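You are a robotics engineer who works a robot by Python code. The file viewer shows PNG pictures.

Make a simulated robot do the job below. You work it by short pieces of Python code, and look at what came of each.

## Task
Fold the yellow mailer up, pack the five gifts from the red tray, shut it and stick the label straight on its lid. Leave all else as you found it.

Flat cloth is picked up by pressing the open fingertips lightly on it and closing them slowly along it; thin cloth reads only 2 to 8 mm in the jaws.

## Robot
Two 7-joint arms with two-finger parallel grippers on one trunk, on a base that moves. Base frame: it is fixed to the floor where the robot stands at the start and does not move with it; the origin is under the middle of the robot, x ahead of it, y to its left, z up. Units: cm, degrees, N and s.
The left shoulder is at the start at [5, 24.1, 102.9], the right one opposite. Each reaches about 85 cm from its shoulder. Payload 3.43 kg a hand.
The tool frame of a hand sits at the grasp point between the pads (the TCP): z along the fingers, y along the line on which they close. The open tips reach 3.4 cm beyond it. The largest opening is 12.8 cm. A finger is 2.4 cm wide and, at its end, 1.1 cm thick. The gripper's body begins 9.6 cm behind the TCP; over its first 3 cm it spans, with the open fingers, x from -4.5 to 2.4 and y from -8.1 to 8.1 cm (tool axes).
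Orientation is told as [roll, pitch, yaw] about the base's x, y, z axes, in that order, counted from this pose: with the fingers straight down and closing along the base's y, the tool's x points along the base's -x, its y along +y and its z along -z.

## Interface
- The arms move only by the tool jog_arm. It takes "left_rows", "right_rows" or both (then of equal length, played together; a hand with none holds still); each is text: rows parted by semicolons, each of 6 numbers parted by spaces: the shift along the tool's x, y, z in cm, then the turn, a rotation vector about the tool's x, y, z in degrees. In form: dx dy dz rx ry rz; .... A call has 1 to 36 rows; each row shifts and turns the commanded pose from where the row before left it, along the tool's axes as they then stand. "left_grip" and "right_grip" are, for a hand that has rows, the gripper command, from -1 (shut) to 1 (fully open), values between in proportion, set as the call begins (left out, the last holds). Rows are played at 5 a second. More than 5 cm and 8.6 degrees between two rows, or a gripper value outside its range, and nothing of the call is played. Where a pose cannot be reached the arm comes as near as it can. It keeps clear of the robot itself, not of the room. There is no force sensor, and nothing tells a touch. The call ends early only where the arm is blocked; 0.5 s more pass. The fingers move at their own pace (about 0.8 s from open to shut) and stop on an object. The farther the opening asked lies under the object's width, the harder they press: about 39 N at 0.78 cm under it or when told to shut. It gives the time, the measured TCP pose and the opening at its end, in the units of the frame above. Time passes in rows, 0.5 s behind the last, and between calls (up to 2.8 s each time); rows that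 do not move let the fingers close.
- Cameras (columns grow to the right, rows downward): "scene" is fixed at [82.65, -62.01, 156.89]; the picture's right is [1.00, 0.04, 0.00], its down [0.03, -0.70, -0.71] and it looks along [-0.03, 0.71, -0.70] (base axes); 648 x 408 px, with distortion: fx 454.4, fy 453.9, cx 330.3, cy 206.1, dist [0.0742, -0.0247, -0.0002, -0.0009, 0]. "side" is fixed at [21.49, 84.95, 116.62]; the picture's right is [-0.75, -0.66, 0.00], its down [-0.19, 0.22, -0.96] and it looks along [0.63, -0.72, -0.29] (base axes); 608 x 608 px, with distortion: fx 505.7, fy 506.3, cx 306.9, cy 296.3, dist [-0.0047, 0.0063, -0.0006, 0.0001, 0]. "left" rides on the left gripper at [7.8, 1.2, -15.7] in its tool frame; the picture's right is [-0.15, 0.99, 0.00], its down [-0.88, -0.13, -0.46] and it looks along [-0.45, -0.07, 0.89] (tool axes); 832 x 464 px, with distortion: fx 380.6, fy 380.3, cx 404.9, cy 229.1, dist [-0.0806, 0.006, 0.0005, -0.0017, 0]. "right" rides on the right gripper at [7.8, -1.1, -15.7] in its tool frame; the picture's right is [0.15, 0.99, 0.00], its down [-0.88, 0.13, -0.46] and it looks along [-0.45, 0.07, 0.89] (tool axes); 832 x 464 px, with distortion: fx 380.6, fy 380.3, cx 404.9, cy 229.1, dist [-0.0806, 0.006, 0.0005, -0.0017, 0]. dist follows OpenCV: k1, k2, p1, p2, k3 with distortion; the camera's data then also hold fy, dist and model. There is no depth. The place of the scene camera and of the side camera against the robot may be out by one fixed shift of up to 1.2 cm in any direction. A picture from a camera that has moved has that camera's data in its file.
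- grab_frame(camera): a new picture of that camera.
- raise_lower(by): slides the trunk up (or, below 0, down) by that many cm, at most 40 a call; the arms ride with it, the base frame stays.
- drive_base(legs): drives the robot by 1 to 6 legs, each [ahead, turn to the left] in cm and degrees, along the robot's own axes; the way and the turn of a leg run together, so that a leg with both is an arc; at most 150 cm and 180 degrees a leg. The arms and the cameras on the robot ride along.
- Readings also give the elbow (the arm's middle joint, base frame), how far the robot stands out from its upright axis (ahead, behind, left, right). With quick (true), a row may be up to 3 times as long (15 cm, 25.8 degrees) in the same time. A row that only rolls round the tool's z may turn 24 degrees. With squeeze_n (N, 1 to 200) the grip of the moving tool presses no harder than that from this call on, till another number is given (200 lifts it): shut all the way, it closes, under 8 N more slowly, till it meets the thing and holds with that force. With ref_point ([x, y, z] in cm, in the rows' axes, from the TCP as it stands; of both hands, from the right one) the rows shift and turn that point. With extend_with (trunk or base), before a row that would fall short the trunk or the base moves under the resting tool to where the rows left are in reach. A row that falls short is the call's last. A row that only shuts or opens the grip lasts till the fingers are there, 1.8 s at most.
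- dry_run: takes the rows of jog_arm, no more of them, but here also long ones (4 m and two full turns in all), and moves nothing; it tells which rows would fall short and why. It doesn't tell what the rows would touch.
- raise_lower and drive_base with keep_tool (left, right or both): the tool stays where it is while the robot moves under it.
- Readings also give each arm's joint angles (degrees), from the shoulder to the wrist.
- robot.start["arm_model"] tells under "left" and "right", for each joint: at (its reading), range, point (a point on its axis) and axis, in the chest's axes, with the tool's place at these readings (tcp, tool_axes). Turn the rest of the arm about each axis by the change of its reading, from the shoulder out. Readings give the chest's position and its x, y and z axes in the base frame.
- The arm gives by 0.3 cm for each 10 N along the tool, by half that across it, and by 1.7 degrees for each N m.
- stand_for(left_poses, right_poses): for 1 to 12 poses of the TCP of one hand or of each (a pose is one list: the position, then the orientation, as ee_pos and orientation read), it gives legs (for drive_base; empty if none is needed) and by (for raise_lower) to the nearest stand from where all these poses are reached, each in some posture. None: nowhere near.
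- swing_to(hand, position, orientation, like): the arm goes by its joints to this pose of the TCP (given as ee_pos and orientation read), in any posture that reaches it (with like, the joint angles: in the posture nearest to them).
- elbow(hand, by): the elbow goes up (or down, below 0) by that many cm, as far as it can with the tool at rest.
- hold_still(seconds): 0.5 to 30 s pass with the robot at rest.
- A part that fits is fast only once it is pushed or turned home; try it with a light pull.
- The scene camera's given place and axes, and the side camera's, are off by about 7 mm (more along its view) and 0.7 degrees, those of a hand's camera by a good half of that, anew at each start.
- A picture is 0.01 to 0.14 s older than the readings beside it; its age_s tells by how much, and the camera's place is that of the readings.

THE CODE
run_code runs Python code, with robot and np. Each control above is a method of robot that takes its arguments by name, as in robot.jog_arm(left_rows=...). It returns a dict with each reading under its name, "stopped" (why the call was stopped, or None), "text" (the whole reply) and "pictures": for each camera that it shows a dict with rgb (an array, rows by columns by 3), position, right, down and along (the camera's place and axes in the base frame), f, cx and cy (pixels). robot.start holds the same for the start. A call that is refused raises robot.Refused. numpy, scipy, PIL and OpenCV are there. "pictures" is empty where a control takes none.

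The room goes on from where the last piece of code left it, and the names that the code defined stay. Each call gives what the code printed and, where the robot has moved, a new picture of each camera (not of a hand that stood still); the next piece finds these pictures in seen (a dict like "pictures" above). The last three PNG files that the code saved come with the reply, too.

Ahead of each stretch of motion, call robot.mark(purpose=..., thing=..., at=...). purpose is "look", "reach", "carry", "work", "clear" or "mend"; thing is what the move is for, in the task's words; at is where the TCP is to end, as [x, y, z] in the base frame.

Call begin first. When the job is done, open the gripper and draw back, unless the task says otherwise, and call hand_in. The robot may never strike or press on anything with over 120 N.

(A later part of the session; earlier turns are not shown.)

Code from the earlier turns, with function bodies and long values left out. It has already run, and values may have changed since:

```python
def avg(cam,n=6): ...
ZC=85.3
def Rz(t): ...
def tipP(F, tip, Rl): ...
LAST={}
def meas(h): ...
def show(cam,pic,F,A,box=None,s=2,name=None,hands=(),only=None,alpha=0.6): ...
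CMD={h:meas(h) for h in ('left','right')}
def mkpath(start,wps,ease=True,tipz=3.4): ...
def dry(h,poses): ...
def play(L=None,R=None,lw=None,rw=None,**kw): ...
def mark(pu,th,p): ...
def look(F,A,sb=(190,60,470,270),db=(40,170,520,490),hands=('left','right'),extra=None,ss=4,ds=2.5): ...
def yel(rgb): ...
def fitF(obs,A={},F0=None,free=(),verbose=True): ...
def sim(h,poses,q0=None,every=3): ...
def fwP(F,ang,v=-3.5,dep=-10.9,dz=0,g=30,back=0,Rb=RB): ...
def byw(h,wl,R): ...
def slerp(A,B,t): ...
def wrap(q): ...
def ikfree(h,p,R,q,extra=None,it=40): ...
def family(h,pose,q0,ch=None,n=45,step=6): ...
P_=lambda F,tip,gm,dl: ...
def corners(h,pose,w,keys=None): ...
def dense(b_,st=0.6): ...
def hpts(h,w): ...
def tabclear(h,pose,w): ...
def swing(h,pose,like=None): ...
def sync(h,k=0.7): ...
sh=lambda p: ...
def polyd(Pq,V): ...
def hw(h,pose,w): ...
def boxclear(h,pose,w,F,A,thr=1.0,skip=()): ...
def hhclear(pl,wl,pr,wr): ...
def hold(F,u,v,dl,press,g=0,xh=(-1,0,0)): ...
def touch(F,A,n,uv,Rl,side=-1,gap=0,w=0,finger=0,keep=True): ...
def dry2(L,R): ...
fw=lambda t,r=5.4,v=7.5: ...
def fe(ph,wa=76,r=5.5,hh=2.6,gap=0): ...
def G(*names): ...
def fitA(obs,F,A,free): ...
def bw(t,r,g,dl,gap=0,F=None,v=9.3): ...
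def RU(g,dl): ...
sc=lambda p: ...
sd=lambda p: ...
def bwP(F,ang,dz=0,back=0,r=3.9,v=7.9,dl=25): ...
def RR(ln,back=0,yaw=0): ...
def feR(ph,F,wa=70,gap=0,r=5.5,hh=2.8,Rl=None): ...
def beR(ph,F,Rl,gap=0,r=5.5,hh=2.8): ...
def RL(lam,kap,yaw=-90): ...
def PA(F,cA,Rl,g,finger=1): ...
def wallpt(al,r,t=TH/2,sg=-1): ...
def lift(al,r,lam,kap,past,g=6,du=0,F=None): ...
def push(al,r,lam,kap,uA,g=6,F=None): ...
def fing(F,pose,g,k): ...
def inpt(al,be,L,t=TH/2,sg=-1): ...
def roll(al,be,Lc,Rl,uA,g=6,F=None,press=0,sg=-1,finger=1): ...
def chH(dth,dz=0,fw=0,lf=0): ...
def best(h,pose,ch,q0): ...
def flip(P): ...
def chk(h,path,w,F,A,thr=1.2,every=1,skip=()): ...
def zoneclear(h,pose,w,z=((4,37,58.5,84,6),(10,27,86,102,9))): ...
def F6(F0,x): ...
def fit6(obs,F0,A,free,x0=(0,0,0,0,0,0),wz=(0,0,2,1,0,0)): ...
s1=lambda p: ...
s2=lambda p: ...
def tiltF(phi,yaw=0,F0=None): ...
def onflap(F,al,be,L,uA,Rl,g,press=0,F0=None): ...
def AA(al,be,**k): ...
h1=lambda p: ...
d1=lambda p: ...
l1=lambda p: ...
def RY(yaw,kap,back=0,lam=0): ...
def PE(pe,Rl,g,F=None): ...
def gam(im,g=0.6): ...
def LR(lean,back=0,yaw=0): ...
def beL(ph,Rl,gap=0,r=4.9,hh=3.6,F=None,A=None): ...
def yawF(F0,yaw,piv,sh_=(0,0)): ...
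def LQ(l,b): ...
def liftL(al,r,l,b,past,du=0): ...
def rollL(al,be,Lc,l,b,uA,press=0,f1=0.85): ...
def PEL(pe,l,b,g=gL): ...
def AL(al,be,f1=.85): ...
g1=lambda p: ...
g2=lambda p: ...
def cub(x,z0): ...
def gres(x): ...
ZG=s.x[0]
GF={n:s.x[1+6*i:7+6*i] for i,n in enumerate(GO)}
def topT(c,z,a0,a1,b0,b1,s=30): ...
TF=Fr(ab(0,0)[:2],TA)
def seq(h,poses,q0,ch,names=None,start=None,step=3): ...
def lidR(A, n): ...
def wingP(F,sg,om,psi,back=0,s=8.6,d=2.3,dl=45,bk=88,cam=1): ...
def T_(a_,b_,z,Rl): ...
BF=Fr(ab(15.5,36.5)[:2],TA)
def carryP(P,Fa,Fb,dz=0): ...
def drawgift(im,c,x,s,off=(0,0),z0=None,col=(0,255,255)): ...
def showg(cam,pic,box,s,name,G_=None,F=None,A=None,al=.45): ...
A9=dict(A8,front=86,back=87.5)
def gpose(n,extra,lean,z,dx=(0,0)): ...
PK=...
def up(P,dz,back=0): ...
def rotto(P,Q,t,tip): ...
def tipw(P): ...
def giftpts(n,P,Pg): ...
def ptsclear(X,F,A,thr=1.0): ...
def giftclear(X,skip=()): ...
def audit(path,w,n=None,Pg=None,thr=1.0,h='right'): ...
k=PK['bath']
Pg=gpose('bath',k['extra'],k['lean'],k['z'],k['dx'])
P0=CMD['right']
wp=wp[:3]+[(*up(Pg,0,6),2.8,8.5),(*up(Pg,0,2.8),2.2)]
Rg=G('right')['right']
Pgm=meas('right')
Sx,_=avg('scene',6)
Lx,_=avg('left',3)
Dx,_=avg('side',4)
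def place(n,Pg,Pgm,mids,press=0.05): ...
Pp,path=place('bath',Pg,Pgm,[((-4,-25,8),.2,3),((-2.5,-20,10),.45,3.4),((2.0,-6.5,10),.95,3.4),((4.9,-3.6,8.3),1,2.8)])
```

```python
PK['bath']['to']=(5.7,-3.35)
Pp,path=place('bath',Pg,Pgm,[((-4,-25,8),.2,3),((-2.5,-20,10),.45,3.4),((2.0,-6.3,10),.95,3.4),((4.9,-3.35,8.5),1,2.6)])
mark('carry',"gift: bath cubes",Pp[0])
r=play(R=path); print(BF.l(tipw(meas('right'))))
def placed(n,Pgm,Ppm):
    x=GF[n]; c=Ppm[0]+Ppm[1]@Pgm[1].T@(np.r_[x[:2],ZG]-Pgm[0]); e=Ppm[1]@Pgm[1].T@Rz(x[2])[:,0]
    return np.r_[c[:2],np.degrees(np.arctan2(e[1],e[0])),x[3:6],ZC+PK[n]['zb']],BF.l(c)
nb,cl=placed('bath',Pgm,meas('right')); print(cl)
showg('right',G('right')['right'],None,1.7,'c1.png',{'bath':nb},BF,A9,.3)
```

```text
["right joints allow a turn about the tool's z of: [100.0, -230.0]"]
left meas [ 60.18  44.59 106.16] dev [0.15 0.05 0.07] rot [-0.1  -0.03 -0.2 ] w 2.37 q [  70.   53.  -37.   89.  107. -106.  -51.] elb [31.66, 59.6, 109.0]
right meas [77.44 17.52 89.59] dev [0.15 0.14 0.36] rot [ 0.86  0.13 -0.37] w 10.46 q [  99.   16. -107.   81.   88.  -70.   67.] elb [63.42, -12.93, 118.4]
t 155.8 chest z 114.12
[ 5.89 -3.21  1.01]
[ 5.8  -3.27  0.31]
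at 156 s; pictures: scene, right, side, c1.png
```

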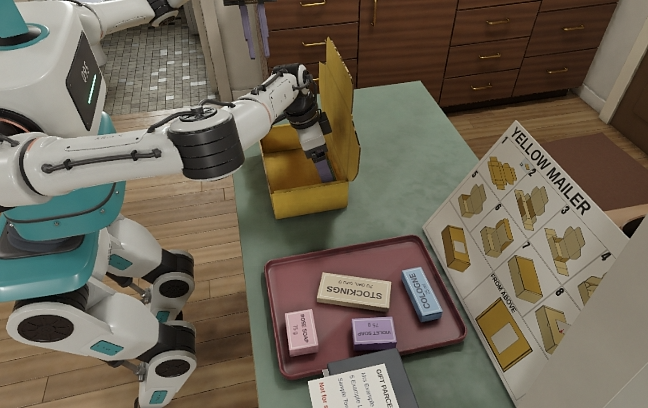

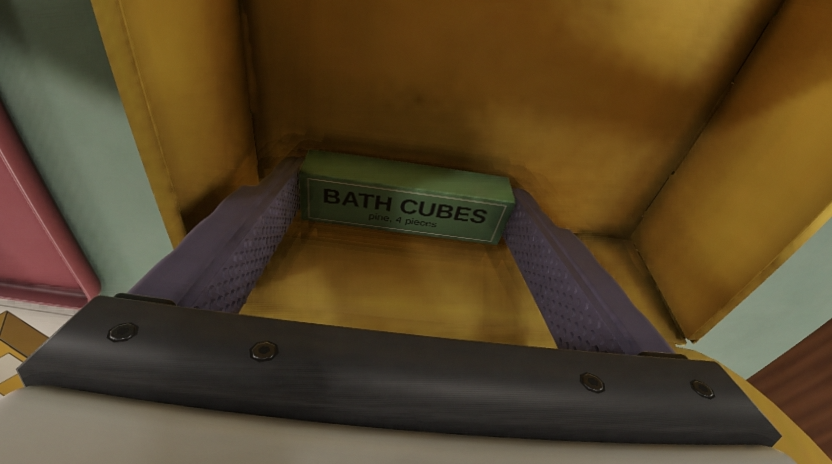

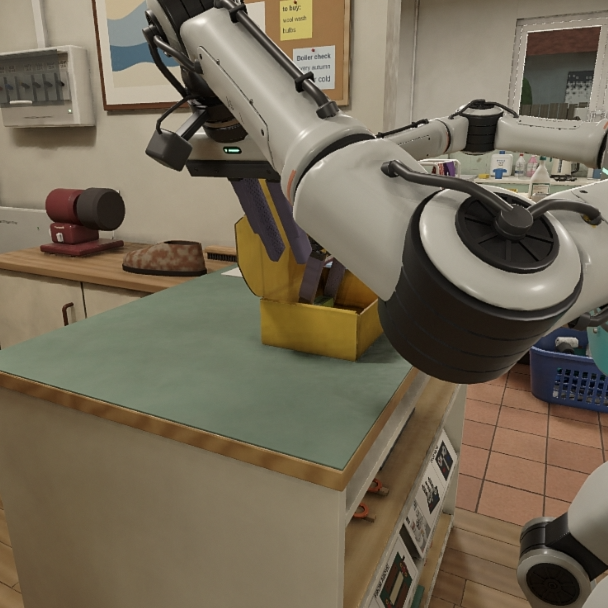

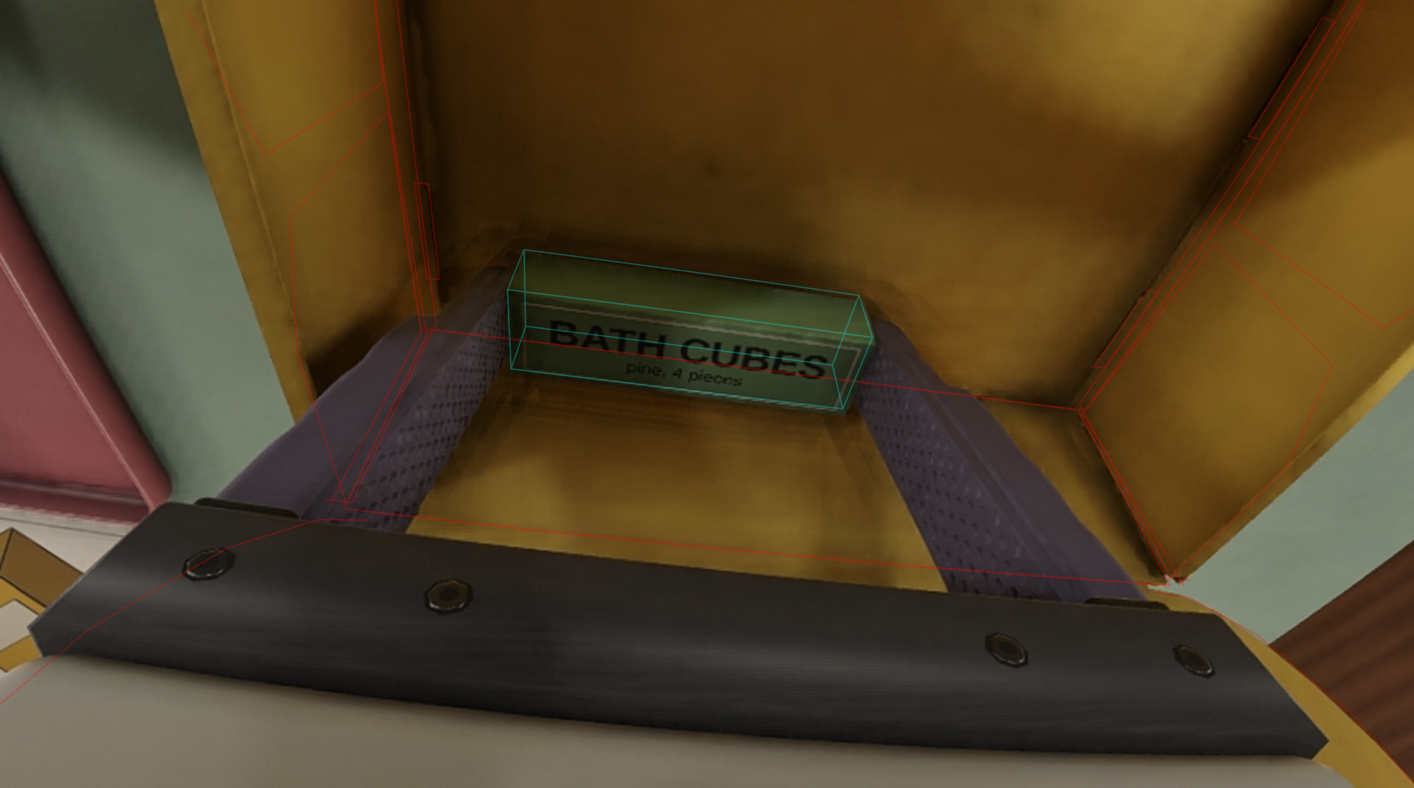

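```python
GF['bath']=nb
def gopick(n,P0,mids,sink=0.25,wait=3):
    k=PK[n]; Pg=gpose(n,k['extra'],k['lean'],k['z']-0.12,k['dx']); Pl=up(P0,-sink)
    wp=[(*up(Pl,0,3),2.0)]+[(*rotto(P0,Pg,t,BF.w(p)),sp,8.5) for p,t,sp in mids]+[(*up(Pg,0,3.6),2.6,8.5),(*Pg,1.4)]
    return Pg,[Pl]*wait+mkpath(Pl,wp)
Pg,path=gopick('col',CMD['right'],[((3.6,-3.4,8.8),0,3),((2.8,-11,10.5),.2,4),((4.3,-26,10),.6,4),((12.3,-37.5,7),1,3.5)])
print(len(path)); audit(path,11.2,thr=1.2); r=dry('right',path); q=sim('right',path,every=5)
```

```text
22
0 [ 5.7 -3.3  0.4] {'floor': (0.1, 'tipp'), 'back': (1.0, 'tipp'), 'beR': (1.2, 'finm'), 'rollR': (0.8, 'finm'), 'inR': (0.5, 'finm')} {'bath': 0.3} | load {}
1 [ 5.7 -3.3  0.4] {'floor': (0.1, 'tipp'), 'back': (1.0, 'tipp'), 'beR': (1.2, 'finm'), 'rollR': (0.8, 'finm'), 'inR': (0.5, 'finm')} {'bath': 0.3} | load {}
2 [ 5.7 -3.3  0.4] {'floor': (0.1, 'tipp'), 'back': (1.0, 'tipp'), 'beR': (1.2, 'finm'), 'rollR': (0.8, 'finm'), 'inR': (0.5, 'finm')} {'bath': 0.3} | load {}
3 [ 5.5 -3.4  1.3] {'floor': (1.0, 'tipp'), 'beR': (1.1, 'finm'), 'rollR': (0.8, 'finm'), 'inR': (0.5, 'finm')} {'bath': 0.3} | load {}
4 [ 5.  -3.3  3.2] {'beR': (1.2, 'finm'), 'rollR': (0.8, 'finm'), 'inR': (0.5, 'finm')} {'bath': 0.9} | load {}
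5 [ 4.3 -3.4  5.9] {'inR': (1.0, 'tipm')} {} | load {}
19 [ 14.6 -38.5   2.6] {} {'col': 0.6} | load {}
20 [ 15.  -38.5   1.3] {} {'col': 0.6} | load {}
21 [ 15.2 -38.5   0.7] {} {'col': 0.6} | load {}
every row is in reach
0 [  99.   15. -108.   80.   87.  -70.   67.] elb [ 35. -30.   4.] wr [50. -5. -2.] 0.0 0.0
5 [ 105.   17. -105.   84.   91.  -75.   68.] elb [ 34. -31.   7.] wr [49. -5.  3.] 0.0 0.0
10 [ 111.   41. -105.   97.   92.  -78.   55.] elb [ 28. -43.   8.] wr [ 48. -20.   7.] 0.0 0.0
15 [ 106.   51. -106.   79.   93.  -73.   27.] elb [ 25. -47.   5.] wr [ 53. -36.   5.] 0.0 0.0
20 [  96.   44. -106.   56.   96.  -65.   12.] elb [ 29. -44.   2.] wr [ 58. -40.  -2.] 0.0 0.0
21 [  95.   43. -106.   55.   96.  -64.   11.] elb [ 29. -44.   1.] wr [ 58. -40.  -2.] 0.0 0.0
at 156 s; pictures: scene, side
```

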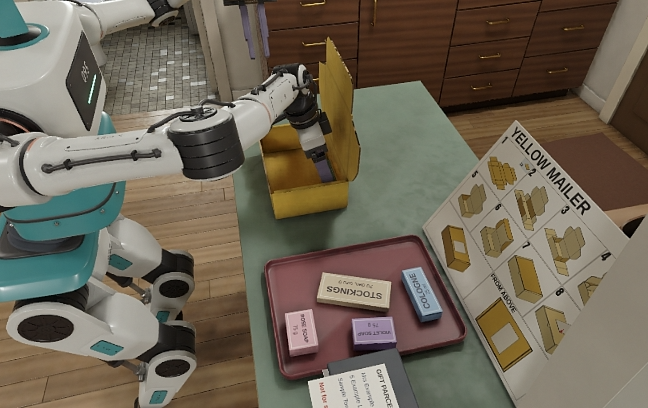

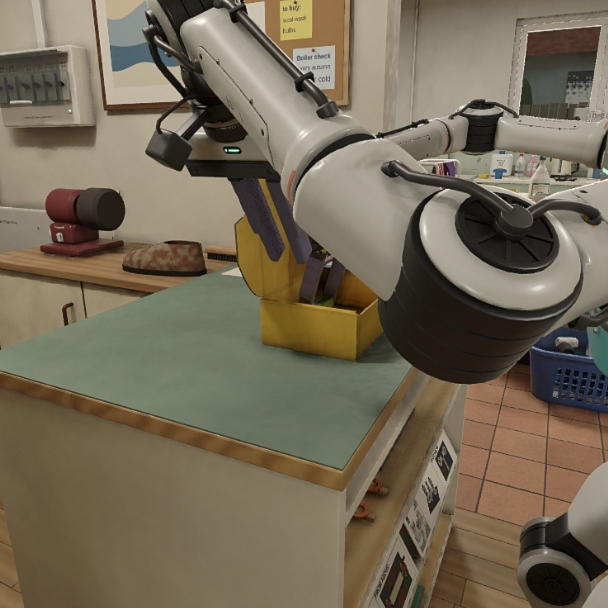

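```python
def smooth(path,P0):
    ps=[P0]+list(path); fine=[]
    for A_,B_ in zip(ps[:-1],ps[1:]): fine+=[((A_[0]+B_[0])/2,slerp(A_[1],B_[1],.5)),B_]
    fine=[P0]*2+fine+[fine[-1]]*2
    return [(np.mean([f[0] for f in fine[i-2:i+3]],0),fine[i][1]) for i in range(2,len(fine)-2)]
def gopick(n,P0,mids,sink=0.25):
    k=PK[n]; Pg=gpose(n,k['extra'],k['lean'],k['z']-0.12,k['dx']); Pl=up(P0,-sink)
    wp=[(*up(Pl,0,3),2.0)]+[(*rotto(P0,Pg,t,BF.w(p)),sp,8.5) for p,t,sp in mids]+[(*up(Pg,0,4.2),2.6,8.5),(*Pg,1.5)]
    return Pg,Pl,mkpath(Pl,wp)
Pg,Pl,path=gopick('col',CMD['right'],[((3.3,-3.3,10.0),0,3),((2.8,-11,11),.2,4),((4.3,-26,10),.6,4),((12.0,-38,7.2),1,3.5)])
audit(smooth(path,Pl)[4:],11.2,thr=1.0)
mark('clear',"gift: bath cubes",Pl[0]); r=play(R=[Pl]*2,rw=11.2)
mark('reach',"gift: cologne",Pg[0]); r=play(R=path)
showg('right',G('right')['right'],(150,0,700,340),2.5,'c1.png'); print(TF.l(tipw(meas('right'))),TF.l(tipw(Pg)))
```

```text
2 [ 3.9 -3.6  7.4] {'inR': (0.8, 'tipm')} {} | load {}
3 [ 3.6 -4.1  8.5] {'rollR': (0.8, 'tipm'), 'inR': (0.9, 'tipm')} {} | load {}
29 [ 14.5 -38.5   2.8] {} {'col': 0.6} | load {}
30 [ 14.8 -38.5   2.2] {} {'col': 0.6} | load {}
31 [ 14.9 -38.5   1.6] {} {'col': 0.6} | load {}
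32 [ 15.1 -38.5   1.2] {} {'col': 0.6} | load {}
33 [ 15.2 -38.5   0.9] {} {'col': 0.6} | load {}
["right joints allow a turn about the tool's z of: [100.0, -230.0]"]
left meas [ 60.17  44.59 106.15] dev [0.14 0.05 0.06] rot [-0.1  -0.03 -0.2 ] w 2.37 q [  70.   53.  -37.   89.  107. -106.  -51.] elb [31.66, 59.6, 109.0]
right meas [77.42 17.29 89.46] dev [ 0.13 -0.09  0.48] rot [ 0.86  0.13 -0.37] w 11.17 q [  99.   16. -107.   81.   88.  -70.   67.] elb [63.7, -12.84, 118.28]
t 156.5 chest z 114.13
["right joints allow a turn about the tool's z of: [160.0, -180.0]"]
left meas [ 60.17  44.58 106.16] dev [0.14 0.04 0.07] rot [-0.07 -0.11 -0.14] w 2.37 q [  69.   53.  -37.   89.  107. -106.  -51.] elb [31.66, 59.6, 109.0]
right meas [ 95.78 -14.16  89.14] dev [ 0.03 -0.22 -0.07] rot [ 0.97  0.07 -0.12] w 11.17 q [  94.   44. -105.   55.   97.  -64.   11.] elb [61.23, -27.56, 115.38]
t 160.8 chest z 114.17
[ 30.71 -75.14   0.61] [ 30.73 -74.97   0.68]
at 161 s; pictures: scene, right, side, c1.png
```

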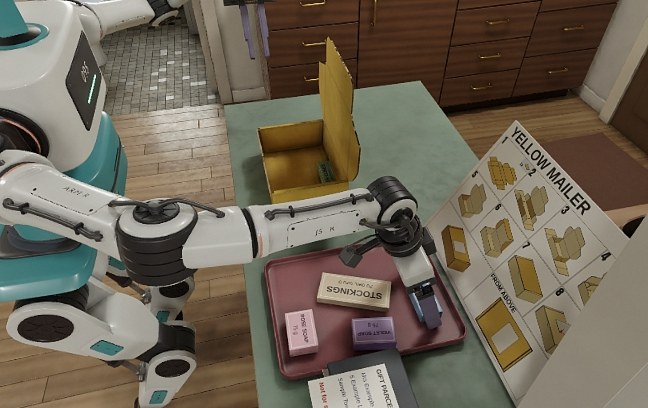

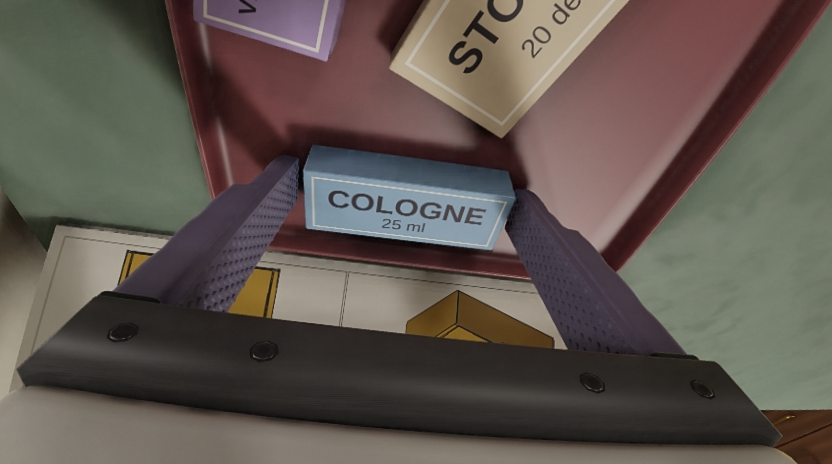

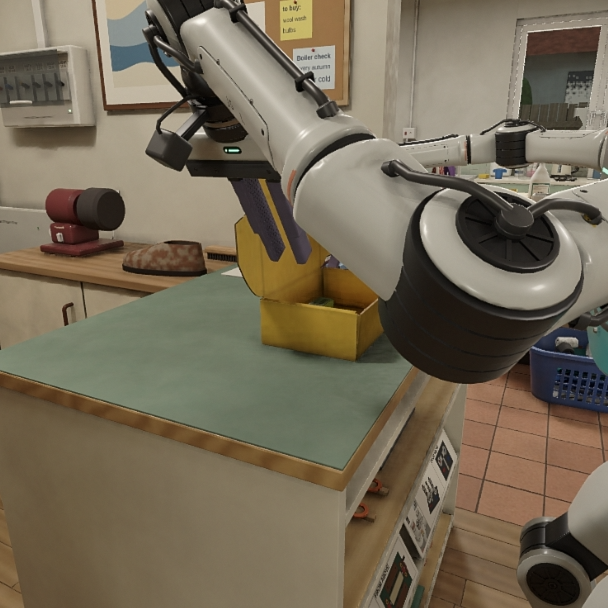

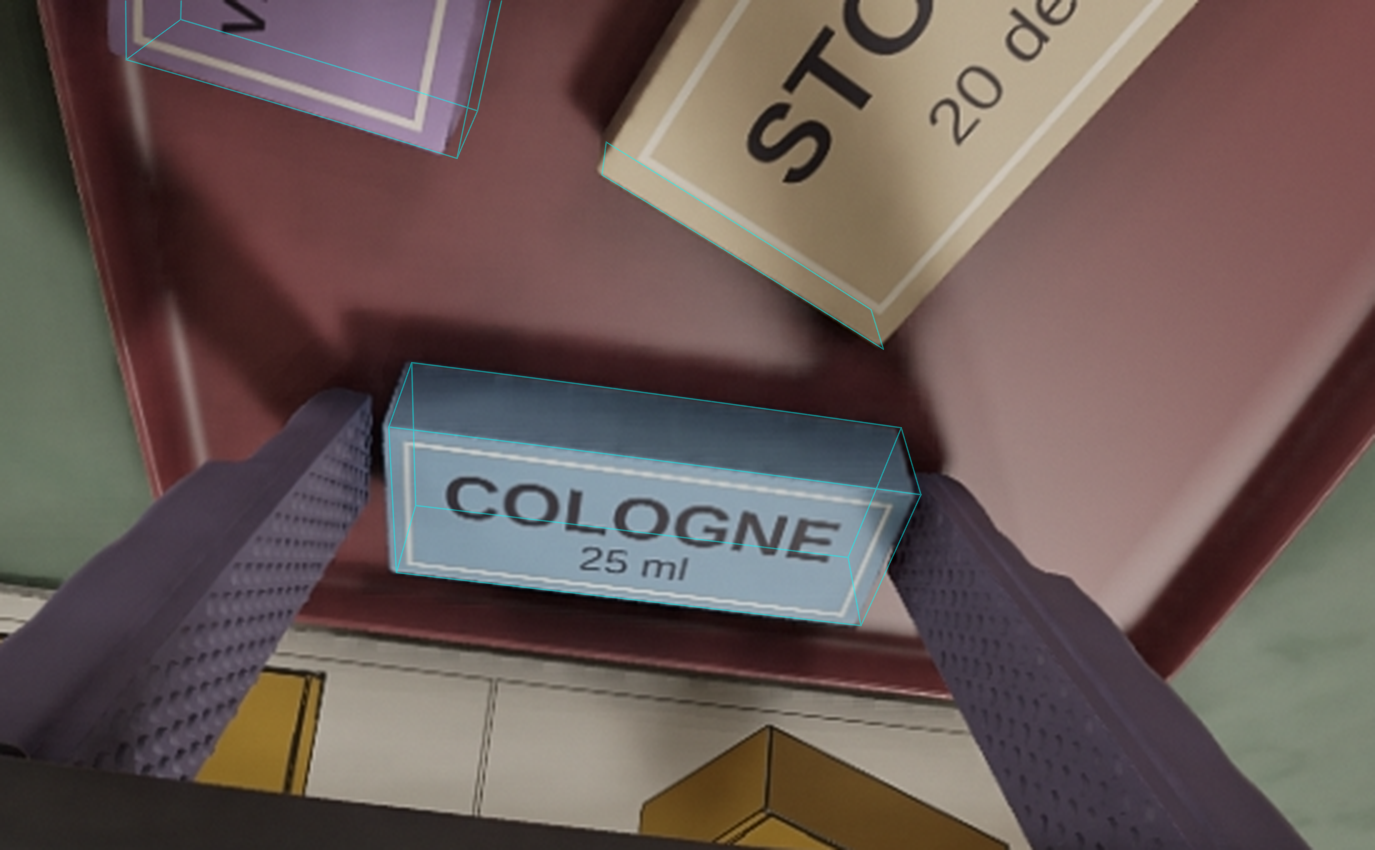

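```python
GF['violet'][:2]+=(TF.R@np.array([-0.03,-0.33,0]))[:2]
r=play(R=[Pg],rw=0,squeeze_n=12); Pgm=meas('right')
PK['col']['to']=(1.75,-3.75)
Pp,path=place('col',Pg,Pgm,[((11,-36.5,7.5),0,3.2),((3.5,-25,10.3),.4,4),((1.2,-8,10.6),.9,4),((1.3,-3.7,9.2),1,2.6)],press=0.3)
audit(smooth(path,Pg)[6:],10.1,'col',Pg,thr=.9)
if 9.6<LAST['right_width']<10.4 and dry('right',path)['text'].startswith('every'):
    mark('carry',"gift: cologne",Pp[0]); r=play(R=path); print(BF.l(tipw(meas('right'))))
    nb,cl=placed('col',Pgm,meas('right')); print(cl)
    showg('right',G('right')['right'],None,1.7,'c1.png',{'bath':GF['bath'],'col':nb},BF,A9,.3)
```

```text
["right joints allow a turn about the tool's z of: [160.0, -180.0]"]
left meas [ 60.17  44.59 106.16] dev [0.14 0.05 0.07] rot [-0.1  -0.03 -0.2 ] w 2.37 q [  69.   53.  -37.   89.  107. -106.  -51.] elb [31.66, 59.6, 109.0]
right meas [ 95.78 -14.13  89.13] dev [ 0.03 -0.19 -0.08] rot [ 0.97  0.07 -0.12] w 9.96 q [  94.   44. -105.   56.   97.  -64.   11.] elb [61.23, -27.56, 115.38]
t 162.3 chest z 114.17
21 [ 1.4 -4.1  7.9] {'inR': (0.9, 'tipm')} {} | load {}
25 [ 1.6 -3.7  3.8] {'inR': (0.7, 'finm')} {} | load {}
26 [ 1.7 -3.7  2.9] {'inR': (0.7, 'finm')} {} | load {'bath': 0.7}
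27 [ 1.7 -3.7  2. ] {'inR': (0.7, 'finm')} {} | load {'bath': 0.7}
28 [ 1.7 -3.7  1.4] {'inR': (0.7, 'finm')} {} | load {'floor': 0.9, 'bath': 0.7}
29 [ 1.8 -3.8  0.9] {'floor': (0.5, 'tipp'), 'inR': (0.7, 'finm')} {} | load {'floor': 0.3, 'bath': 0.7}
30 [ 1.8 -3.8  0.6] {'floor': (0.2, 'tipp'), 'inR': (0.7, 'finm')} {} | load {'floor': 0.0, 'bath': 0.7}
31 [ 1.8 -3.8  0.3] {'floor': (0.0, 'tipp'), 'inR': (0.7, 'finm')} {} | load {'floor': 0.0, 'bath': 0.7}
every row is in reach
["right joints allow a turn about the tool's z of: [90.0, -250.0]"]
left meas [ 60.18  44.59 106.16] dev [0.15 0.05 0.07] rot [-0.1  -0.03 -0.2 ] w 2.37 q [  70.   53.  -37.   89.  107. -106.  -51.] elb [31.66, 59.6, 109.0]
right meas [73.58 15.92 89.16] dev [0.15 0.03 0.46] rot [ 0.62  0.27 -0.28] w 9.96 q [ 101.   20. -109.   95.   82.  -69.   78.] elb [63.5, -15.03, 119.18]
t 166.5 chest z 114.12
[ 1.9  -3.73  0.62]
[ 1.97 -3.6   0.15]
at 167 s; pictures: scene, right, side, c1.png
```

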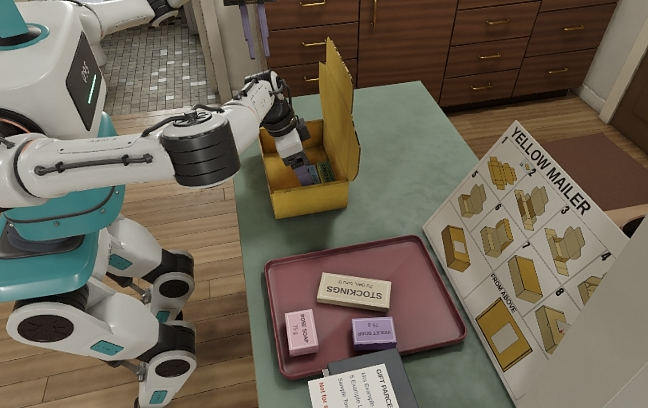

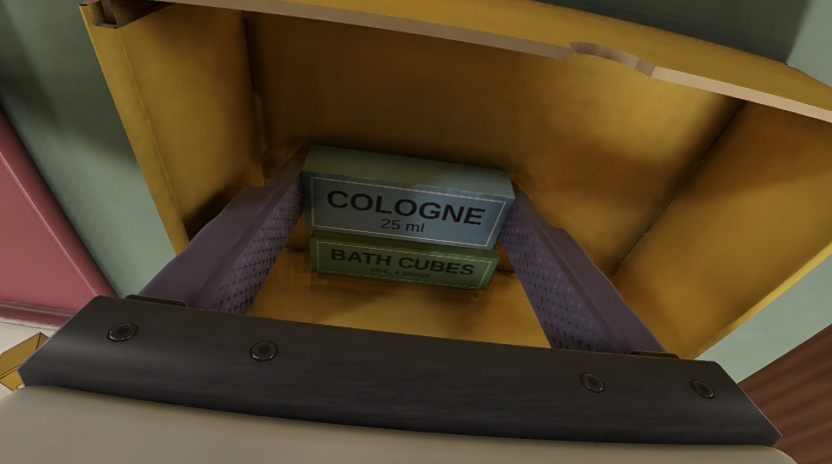

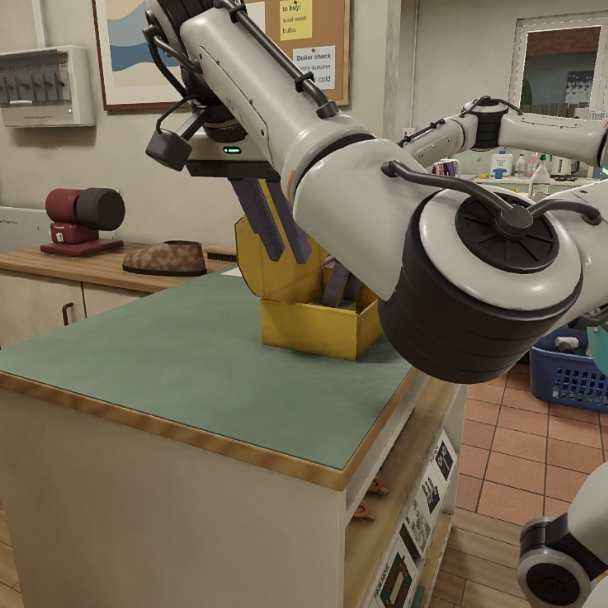

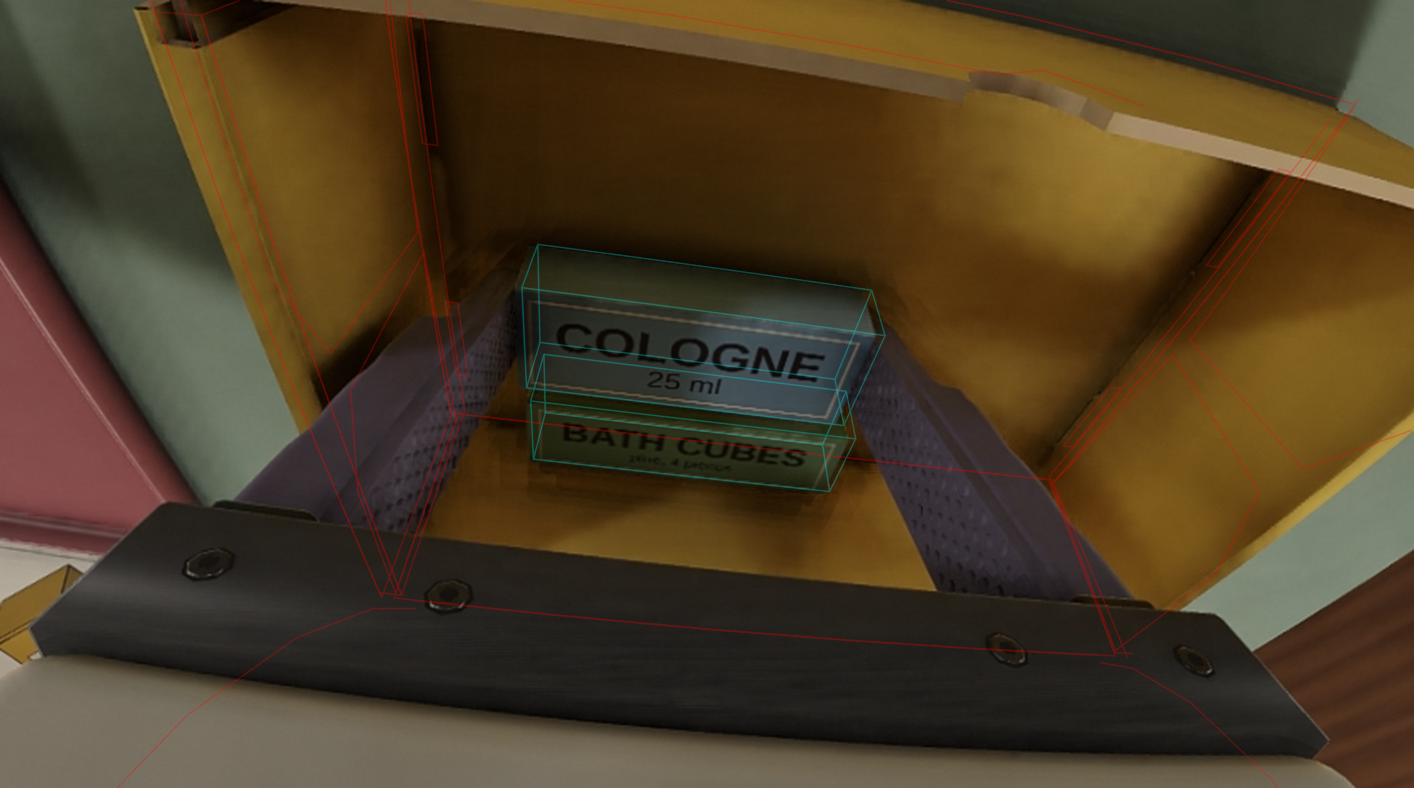

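```python
GF['col']=nb
NM={'bath':'gift: bath cubes','col':'gift: cologne','rose':'gift: rose soap','stock':'gift: stockings','violet':'gift: violet soap'}
def release(n,w,rise=3.6,lift0=0.2):
    Pl=up(CMD['right'],lift0); Pu=up(Pl,0,rise); mark('clear',NM[n],Pu[0]); return play(R=[Pl]*3+mkpath(Pl,[(*Pu,2.0)]),rw=w)
def gopick(n,P0,mids):
    k=PK[n]; Pg=gpose(n,k['extra'],k['lean'],k['z']-0.05,k['dx'])
    wp=[(*rotto(P0,Pg,t,BF.w(p)),sp,8.5) for p,t,sp in mids]+[(*up(Pg,0,4.2),2.6,8.5),(*Pg,1.5)]
    return Pg,mkpath(P0,wp)
r=release('col',10.7)
Pg,path=gopick('rose',CMD['right'],[((-0.5,-3.8,10.0),0,3),((-2,-11,11),.2,4),((-6,-28,10.3),.7,4),((-8.2,-39.5,7.2),1,3.5)])
audit(smooth(path,CMD['right']),8.4,thr=1.0); print([zoneclear('right',P,8.4,z=((8,27,86,104,9),)) for P in path[-6:]])
if dry('right',path)['text'].startswith('every'):
    mark('reach',NM['rose'],Pg[0]); r=play(R=path,rw=8.4)
    Rrose,_=avg('right',4); showg('right',Rrose,None,1.7,'c1.png'); print(TF.l(tipw(meas('right'))),TF.l(tipw(Pg)))
```

```text
["right joints allow a turn about the tool's z of: [90.0, -250.0]"]
left meas [ 60.16  44.59 106.16] dev [0.13 0.05 0.07] rot [-0.1  -0.03 -0.2 ] w 2.37 q [  69.   53.  -37.   89.  107. -106.  -51.] elb [31.59, 59.62, 108.59]
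right meas [72.34 15.56 92.97] dev [-0.02 -0.03  0.64] rot [ 0.62  0.27 -0.18] w 10.67 q [ 105.   21. -107.   98.   85.  -72.   79.] elb [63.06, -16.1, 121.7]
t 168.1 chest z 114.17
29 [ -7.8 -41.1   2.8] {} {'rose': 0.8} | load {}
30 [ -7.7 -41.1   2.1] {} {'rose': 0.7} | load {}
31 [ -7.6 -41.1   1.5] {} {'rose': 0.7} | load {}
32 [ -7.5 -41.1   1.1] {} {'rose': 0.7} | load {}
33 [ -7.4 -41.1   0.8] {} {'rose': 0.7} | load {}
[6.3, 3.8, 2.6, 2.6, 2.6, 2.6]
every row is in reach
["right joints allow a turn about the tool's z of: [140.0, -200.0]"]
left meas [ 60.17  44.59 106.17] dev [0.14 0.05 0.08] rot [-0.07 -0.11 -0.14] w 2.37 q [  70.   53.  -37.   89.  107. -106.  -51.] elb [31.5, 59.74, 108.49]
right meas [ 74.82 -22.33  89.11] dev [-0.27  0.1  -0.14] rot [ 0.94  0.32 -0.33] w 8.52 q [ 106.   81. -111.  108.   87.  -75.   30.] elb [47.83, -41.98, 115.07]
t 172.1 chest z 114.07
[  7.85 -77.41   0.46] [  8.09 -77.63   0.6 ]
at 172 s; pictures: scene, right, side, c1.png
```

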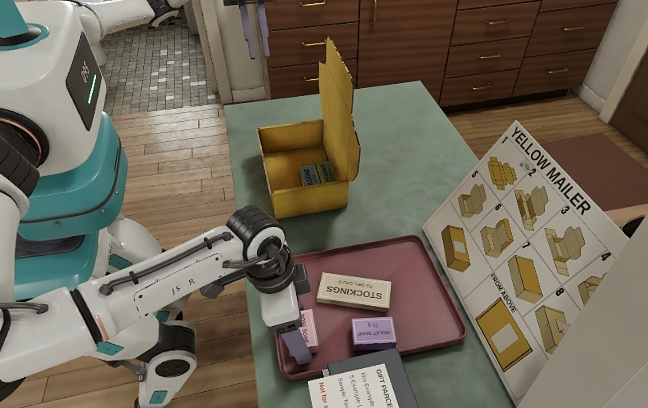

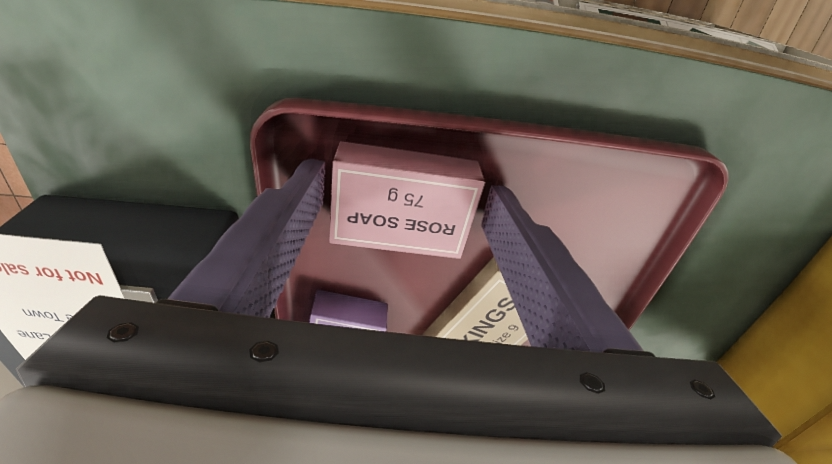

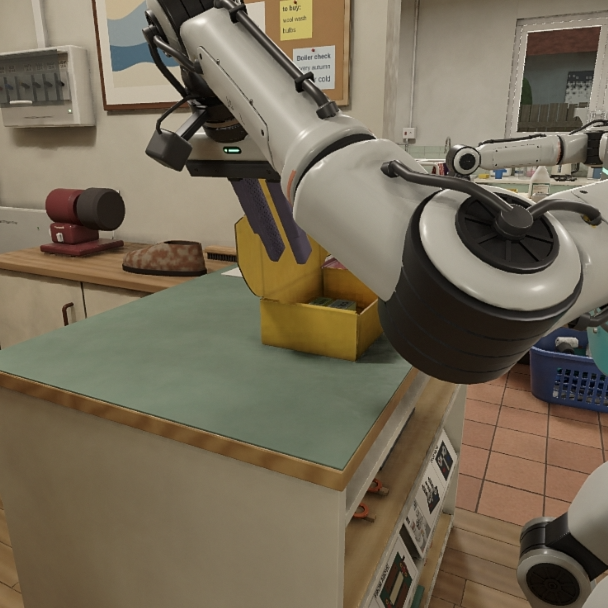

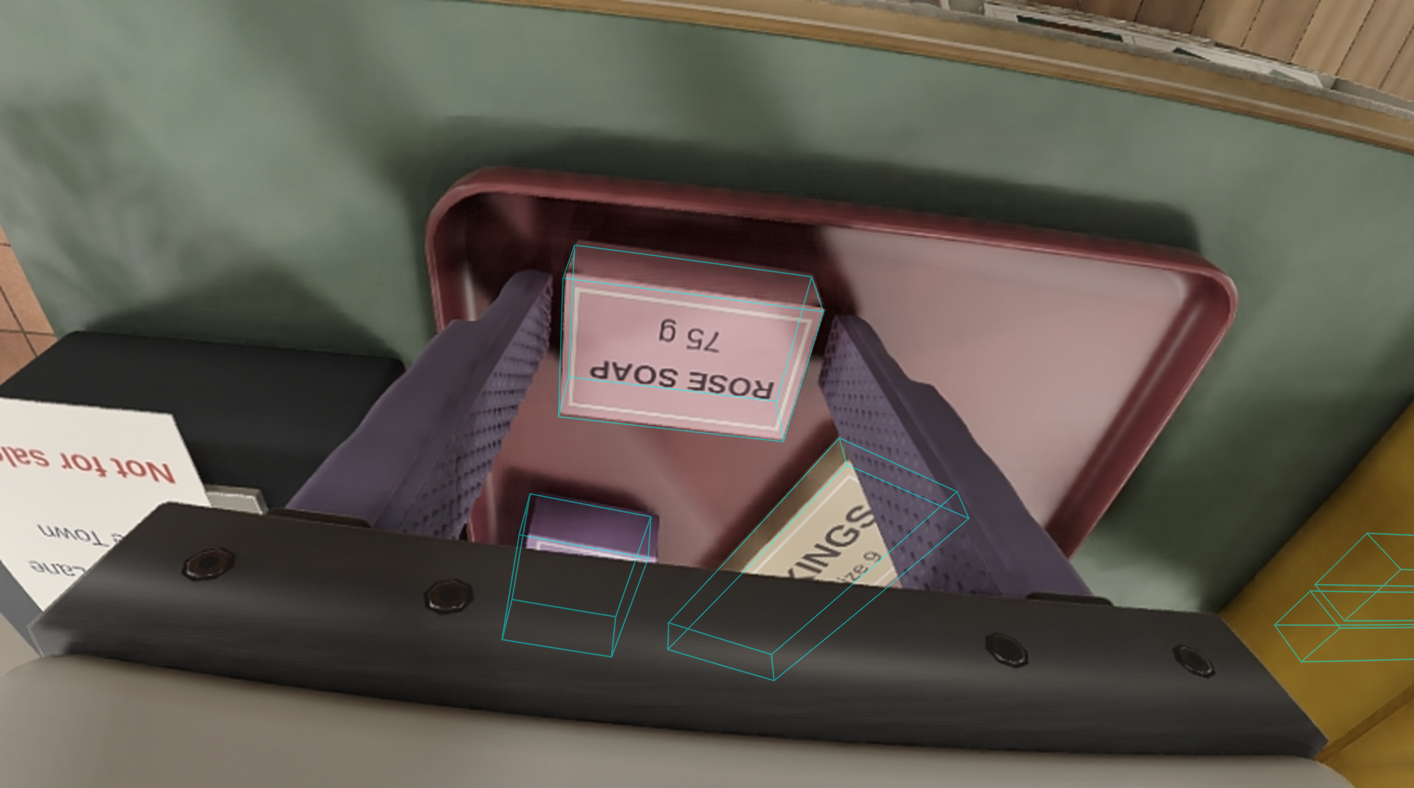

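```python
GF['violet'][:2]+=(TF.R@np.array([0,0.12,0]))[:2]; GF['violet'][2]-=2.2
r=play(R=[Pg],rw=0,squeeze_n=12); Pgm=meas('right')
PK['rose']['to']=(-3.2,-4.2)
Pp,path=place('rose',Pg,Pgm,[((-7,-37,7.8),0.1,3.2),((-5,-24,10.5),.5,4),((-3.3,-8,10.6),.9,4),((-3.2,-4.3,9.0),1,2.8)],press=0.3)
audit(smooth(path,Pg)[6:],7.1,'rose',Pg,thr=.9)
if 6.7<LAST['right_width']<7.4 and dry('right',path)['text'].startswith('every'):
    mark('carry',NM['rose'],Pp[0]); r=play(R=path); print(BF.l(tipw(meas('right'))))
    nb,cl=placed('rose',Pgm,meas('right')); print(cl)
    showg('right',G('right')['right'],None,1.7,'c1.png',{'bath':GF['bath'],'col':GF['col'],'rose':nb},BF,A9,.3)
```

```text
["right joints allow a turn about the tool's z of: [140.0, -200.0]"]
left meas [ 60.17  44.59 106.16] dev [0.14 0.05 0.07] rot [-0.1  -0.03 -0.2 ] w 2.37 q [  70.   53.  -37.   89.  107. -106.  -51.] elb [31.5, 59.74, 108.49]
right meas [ 74.98 -22.36  89.2 ] dev [-0.11  0.07 -0.05] rot [ 0.94  0.32 -0.33] w 7.0 q [ 106.   81. -111.  108.   87.  -76.   30.] elb [47.37, -42.38, 115.43]
t 173.5 chest z 114.07
26 [-3.2 -4.2  2.6] {} {} | load {'col': 0.8}
27 [-3.2 -4.2  1.9] {} {} | load {'col': 0.8}
28 [-3.2 -4.2  1.3] {} {} | load {'floor': 0.8, 'col': 0.8}
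29 [-3.2 -4.2  0.8] {'floor': (0.6, 'tipp')} {} | load {'floor': 0.3, 'col': 0.8}
30 [-3.2 -4.2  0.5] {'floor': (0.3, 'tipp')} {} | load {'floor': 0.0, 'col': 0.8}
31 [-3.2 -4.2  0.3] {'floor': (0.1, 'tipp')} {} | load {'floor': 0.0, 'col': 0.8}
every row is in reach
["right joints allow a turn about the tool's z of: [90.0, -250.0]"]
left meas [ 60.18  44.51 106.15] dev [ 0.15 -0.03  0.06] rot [-0.07 -0.11 -0.14] w 2.37 q [  69.   53.  -37.   89.  107. -106.  -51.] elb [31.78, 59.77, 108.86]
right meas [69.36 14.45 89.28] dev [0.14 0.2  0.51] rot [ 0.8   0.43 -0.55] w 6.96 q [ 103.   21. -109.   98.   90.  -71.   78.] elb [63.43, -16.47, 120.49]
t 177.6 chest z 114.38
[-3.03 -4.    0.63]
[-2.83 -4.14  0.21]
at 178 s; pictures: scene, right, side, c1.png
```

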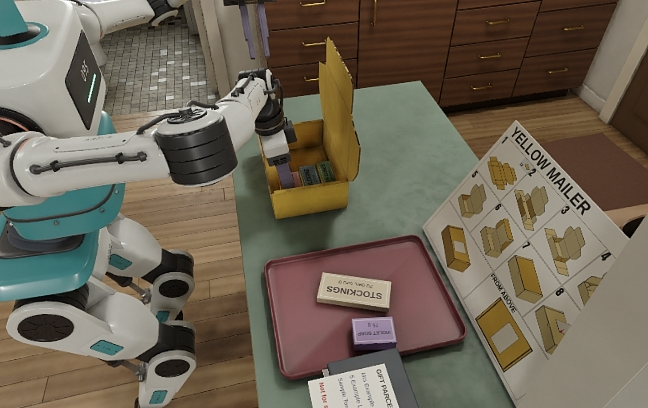

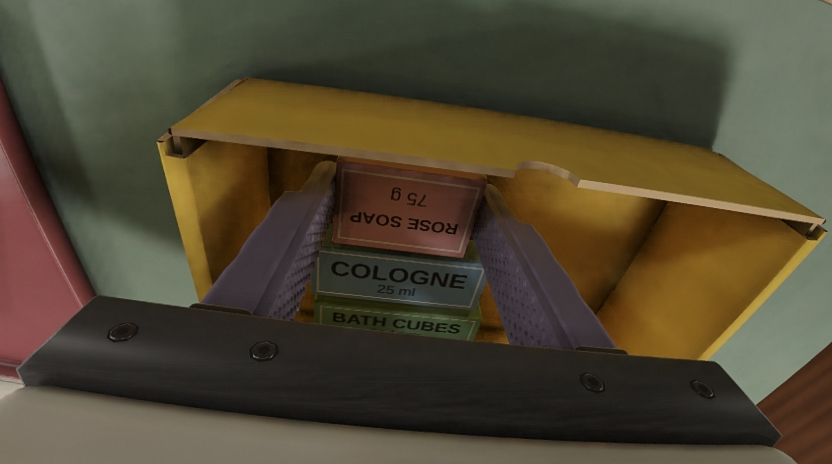

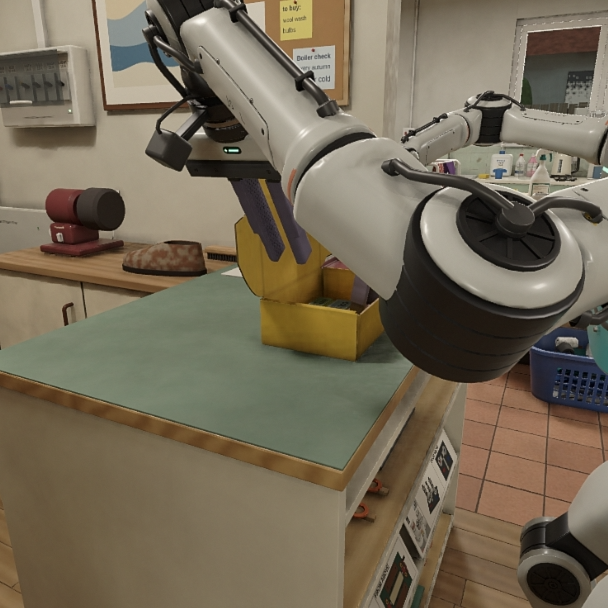

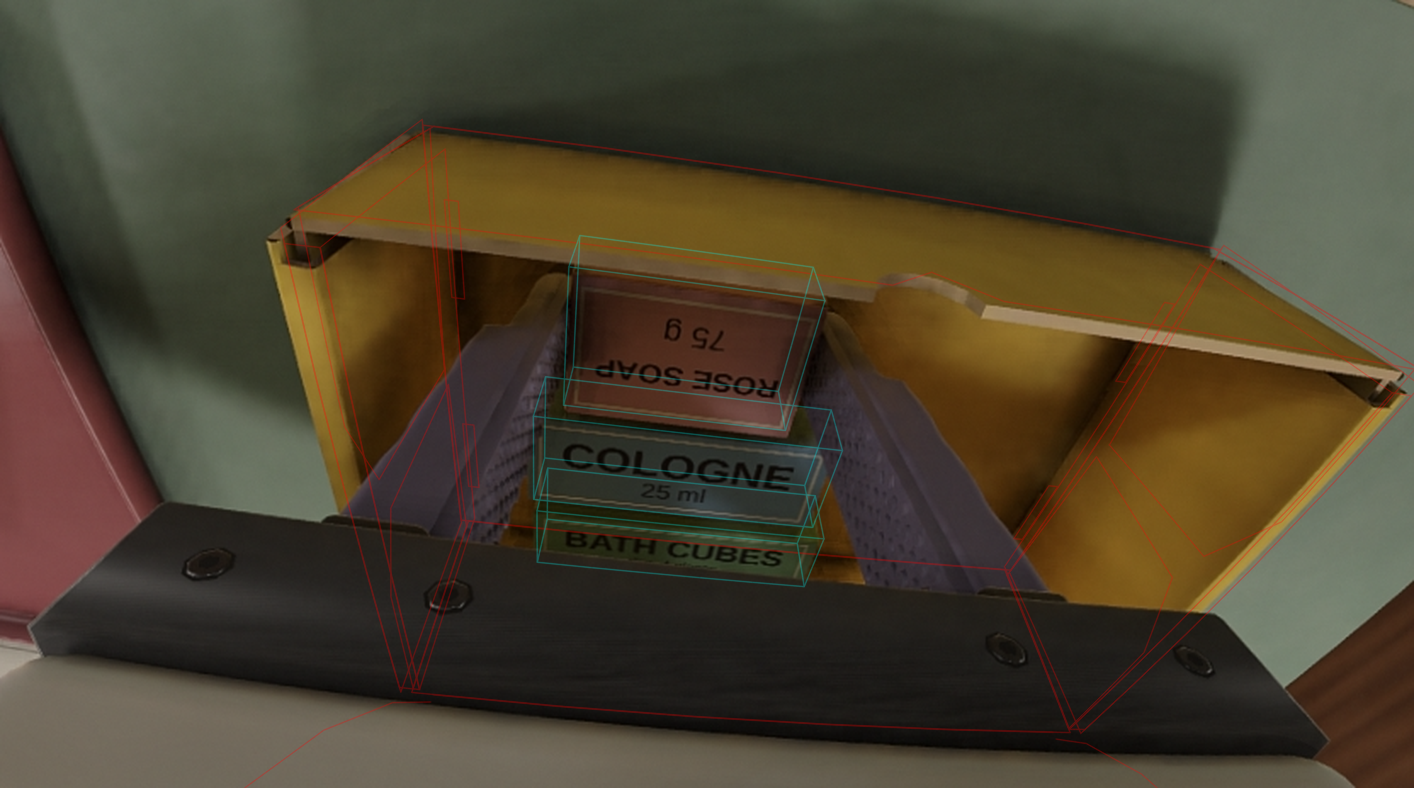

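```python
GF['rose']=nb
r=release('rose',7.8)
PK['stock'].update(lean=6,z=.5,w=7.3)
Pg,path=gopick('stock',CMD['right'],[((-3.6,-4.4,10.0),0,3),((-2.5,-11,11),.2,4),((0.3,-24,10.3),.7,4),((2.7,-33.5,7.2),1,3.5)])
audit(smooth(path,CMD['right']),7.3,thr=1.0)
if dry('right',path)['text'].startswith('every'):
    mark('reach',NM['stock'],Pg[0]); r=play(R=path,rw=7.3)
    Rst,_=avg('right',4); showg('right',Rst,None,1.7,'c1.png'); print(TF.l(tipw(meas('right'))),TF.l(tipw(Pg)))
```

```text
["right joints allow a turn about the tool's z of: [90.0, -250.0]"]
left meas [ 60.16  44.51 106.15] dev [ 0.13 -0.03  0.06] rot [-0.1  -0.03 -0.2 ] w 2.37 q [  69.   53.  -37.   89.  107. -106.  -51.] elb [31.78, 59.77, 108.86]
right meas [68.9  14.08 92.83] dev [ 0.28 -0.    0.32] rot [ 0.8   0.43 -0.55] w 7.77 q [ 106.   22. -106.  100.   94.  -75.   77.] elb [62.87, -16.66, 121.81]
t 179.2 chest z 114.38
26 [  3.5 -35.    2. ] {} {'stock': 0.9} | load {}
27 [  3.6 -35.    1.4] {} {'stock': 0.8} | load {}
28 [  3.6 -35.1   1. ] {} {'stock': 0.8} | load {}
29 [  3.6 -35.1   0.7] {} {'stock': 0.8} | load {}
every row is in reach
["right joints allow a turn about the tool's z of: [120.0, -220.0]"]
left meas [ 60.16  44.51 106.15] dev [ 0.13 -0.03  0.06] rot [-0.07 -0.11 -0.14] w 2.37 q [  69.   53.  -37.   89.  107. -106.  -51.] elb [31.78, 59.77, 108.86]
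right meas [ 84.26 -13.56  89.09] dev [-0.1  -0.12 -0.04] rot [ 0.87  0.49 -0.61] w 7.77 q [ 101.   52. -110.   81.   95.  -76.   51.] elb [59.01, -31.88, 117.77]
t 182.9 chest z 114.36
[ 19.03 -71.61   0.41] [ 19.17 -71.57   0.45]
at 183 s; pictures: scene, right, side, c1.png
```

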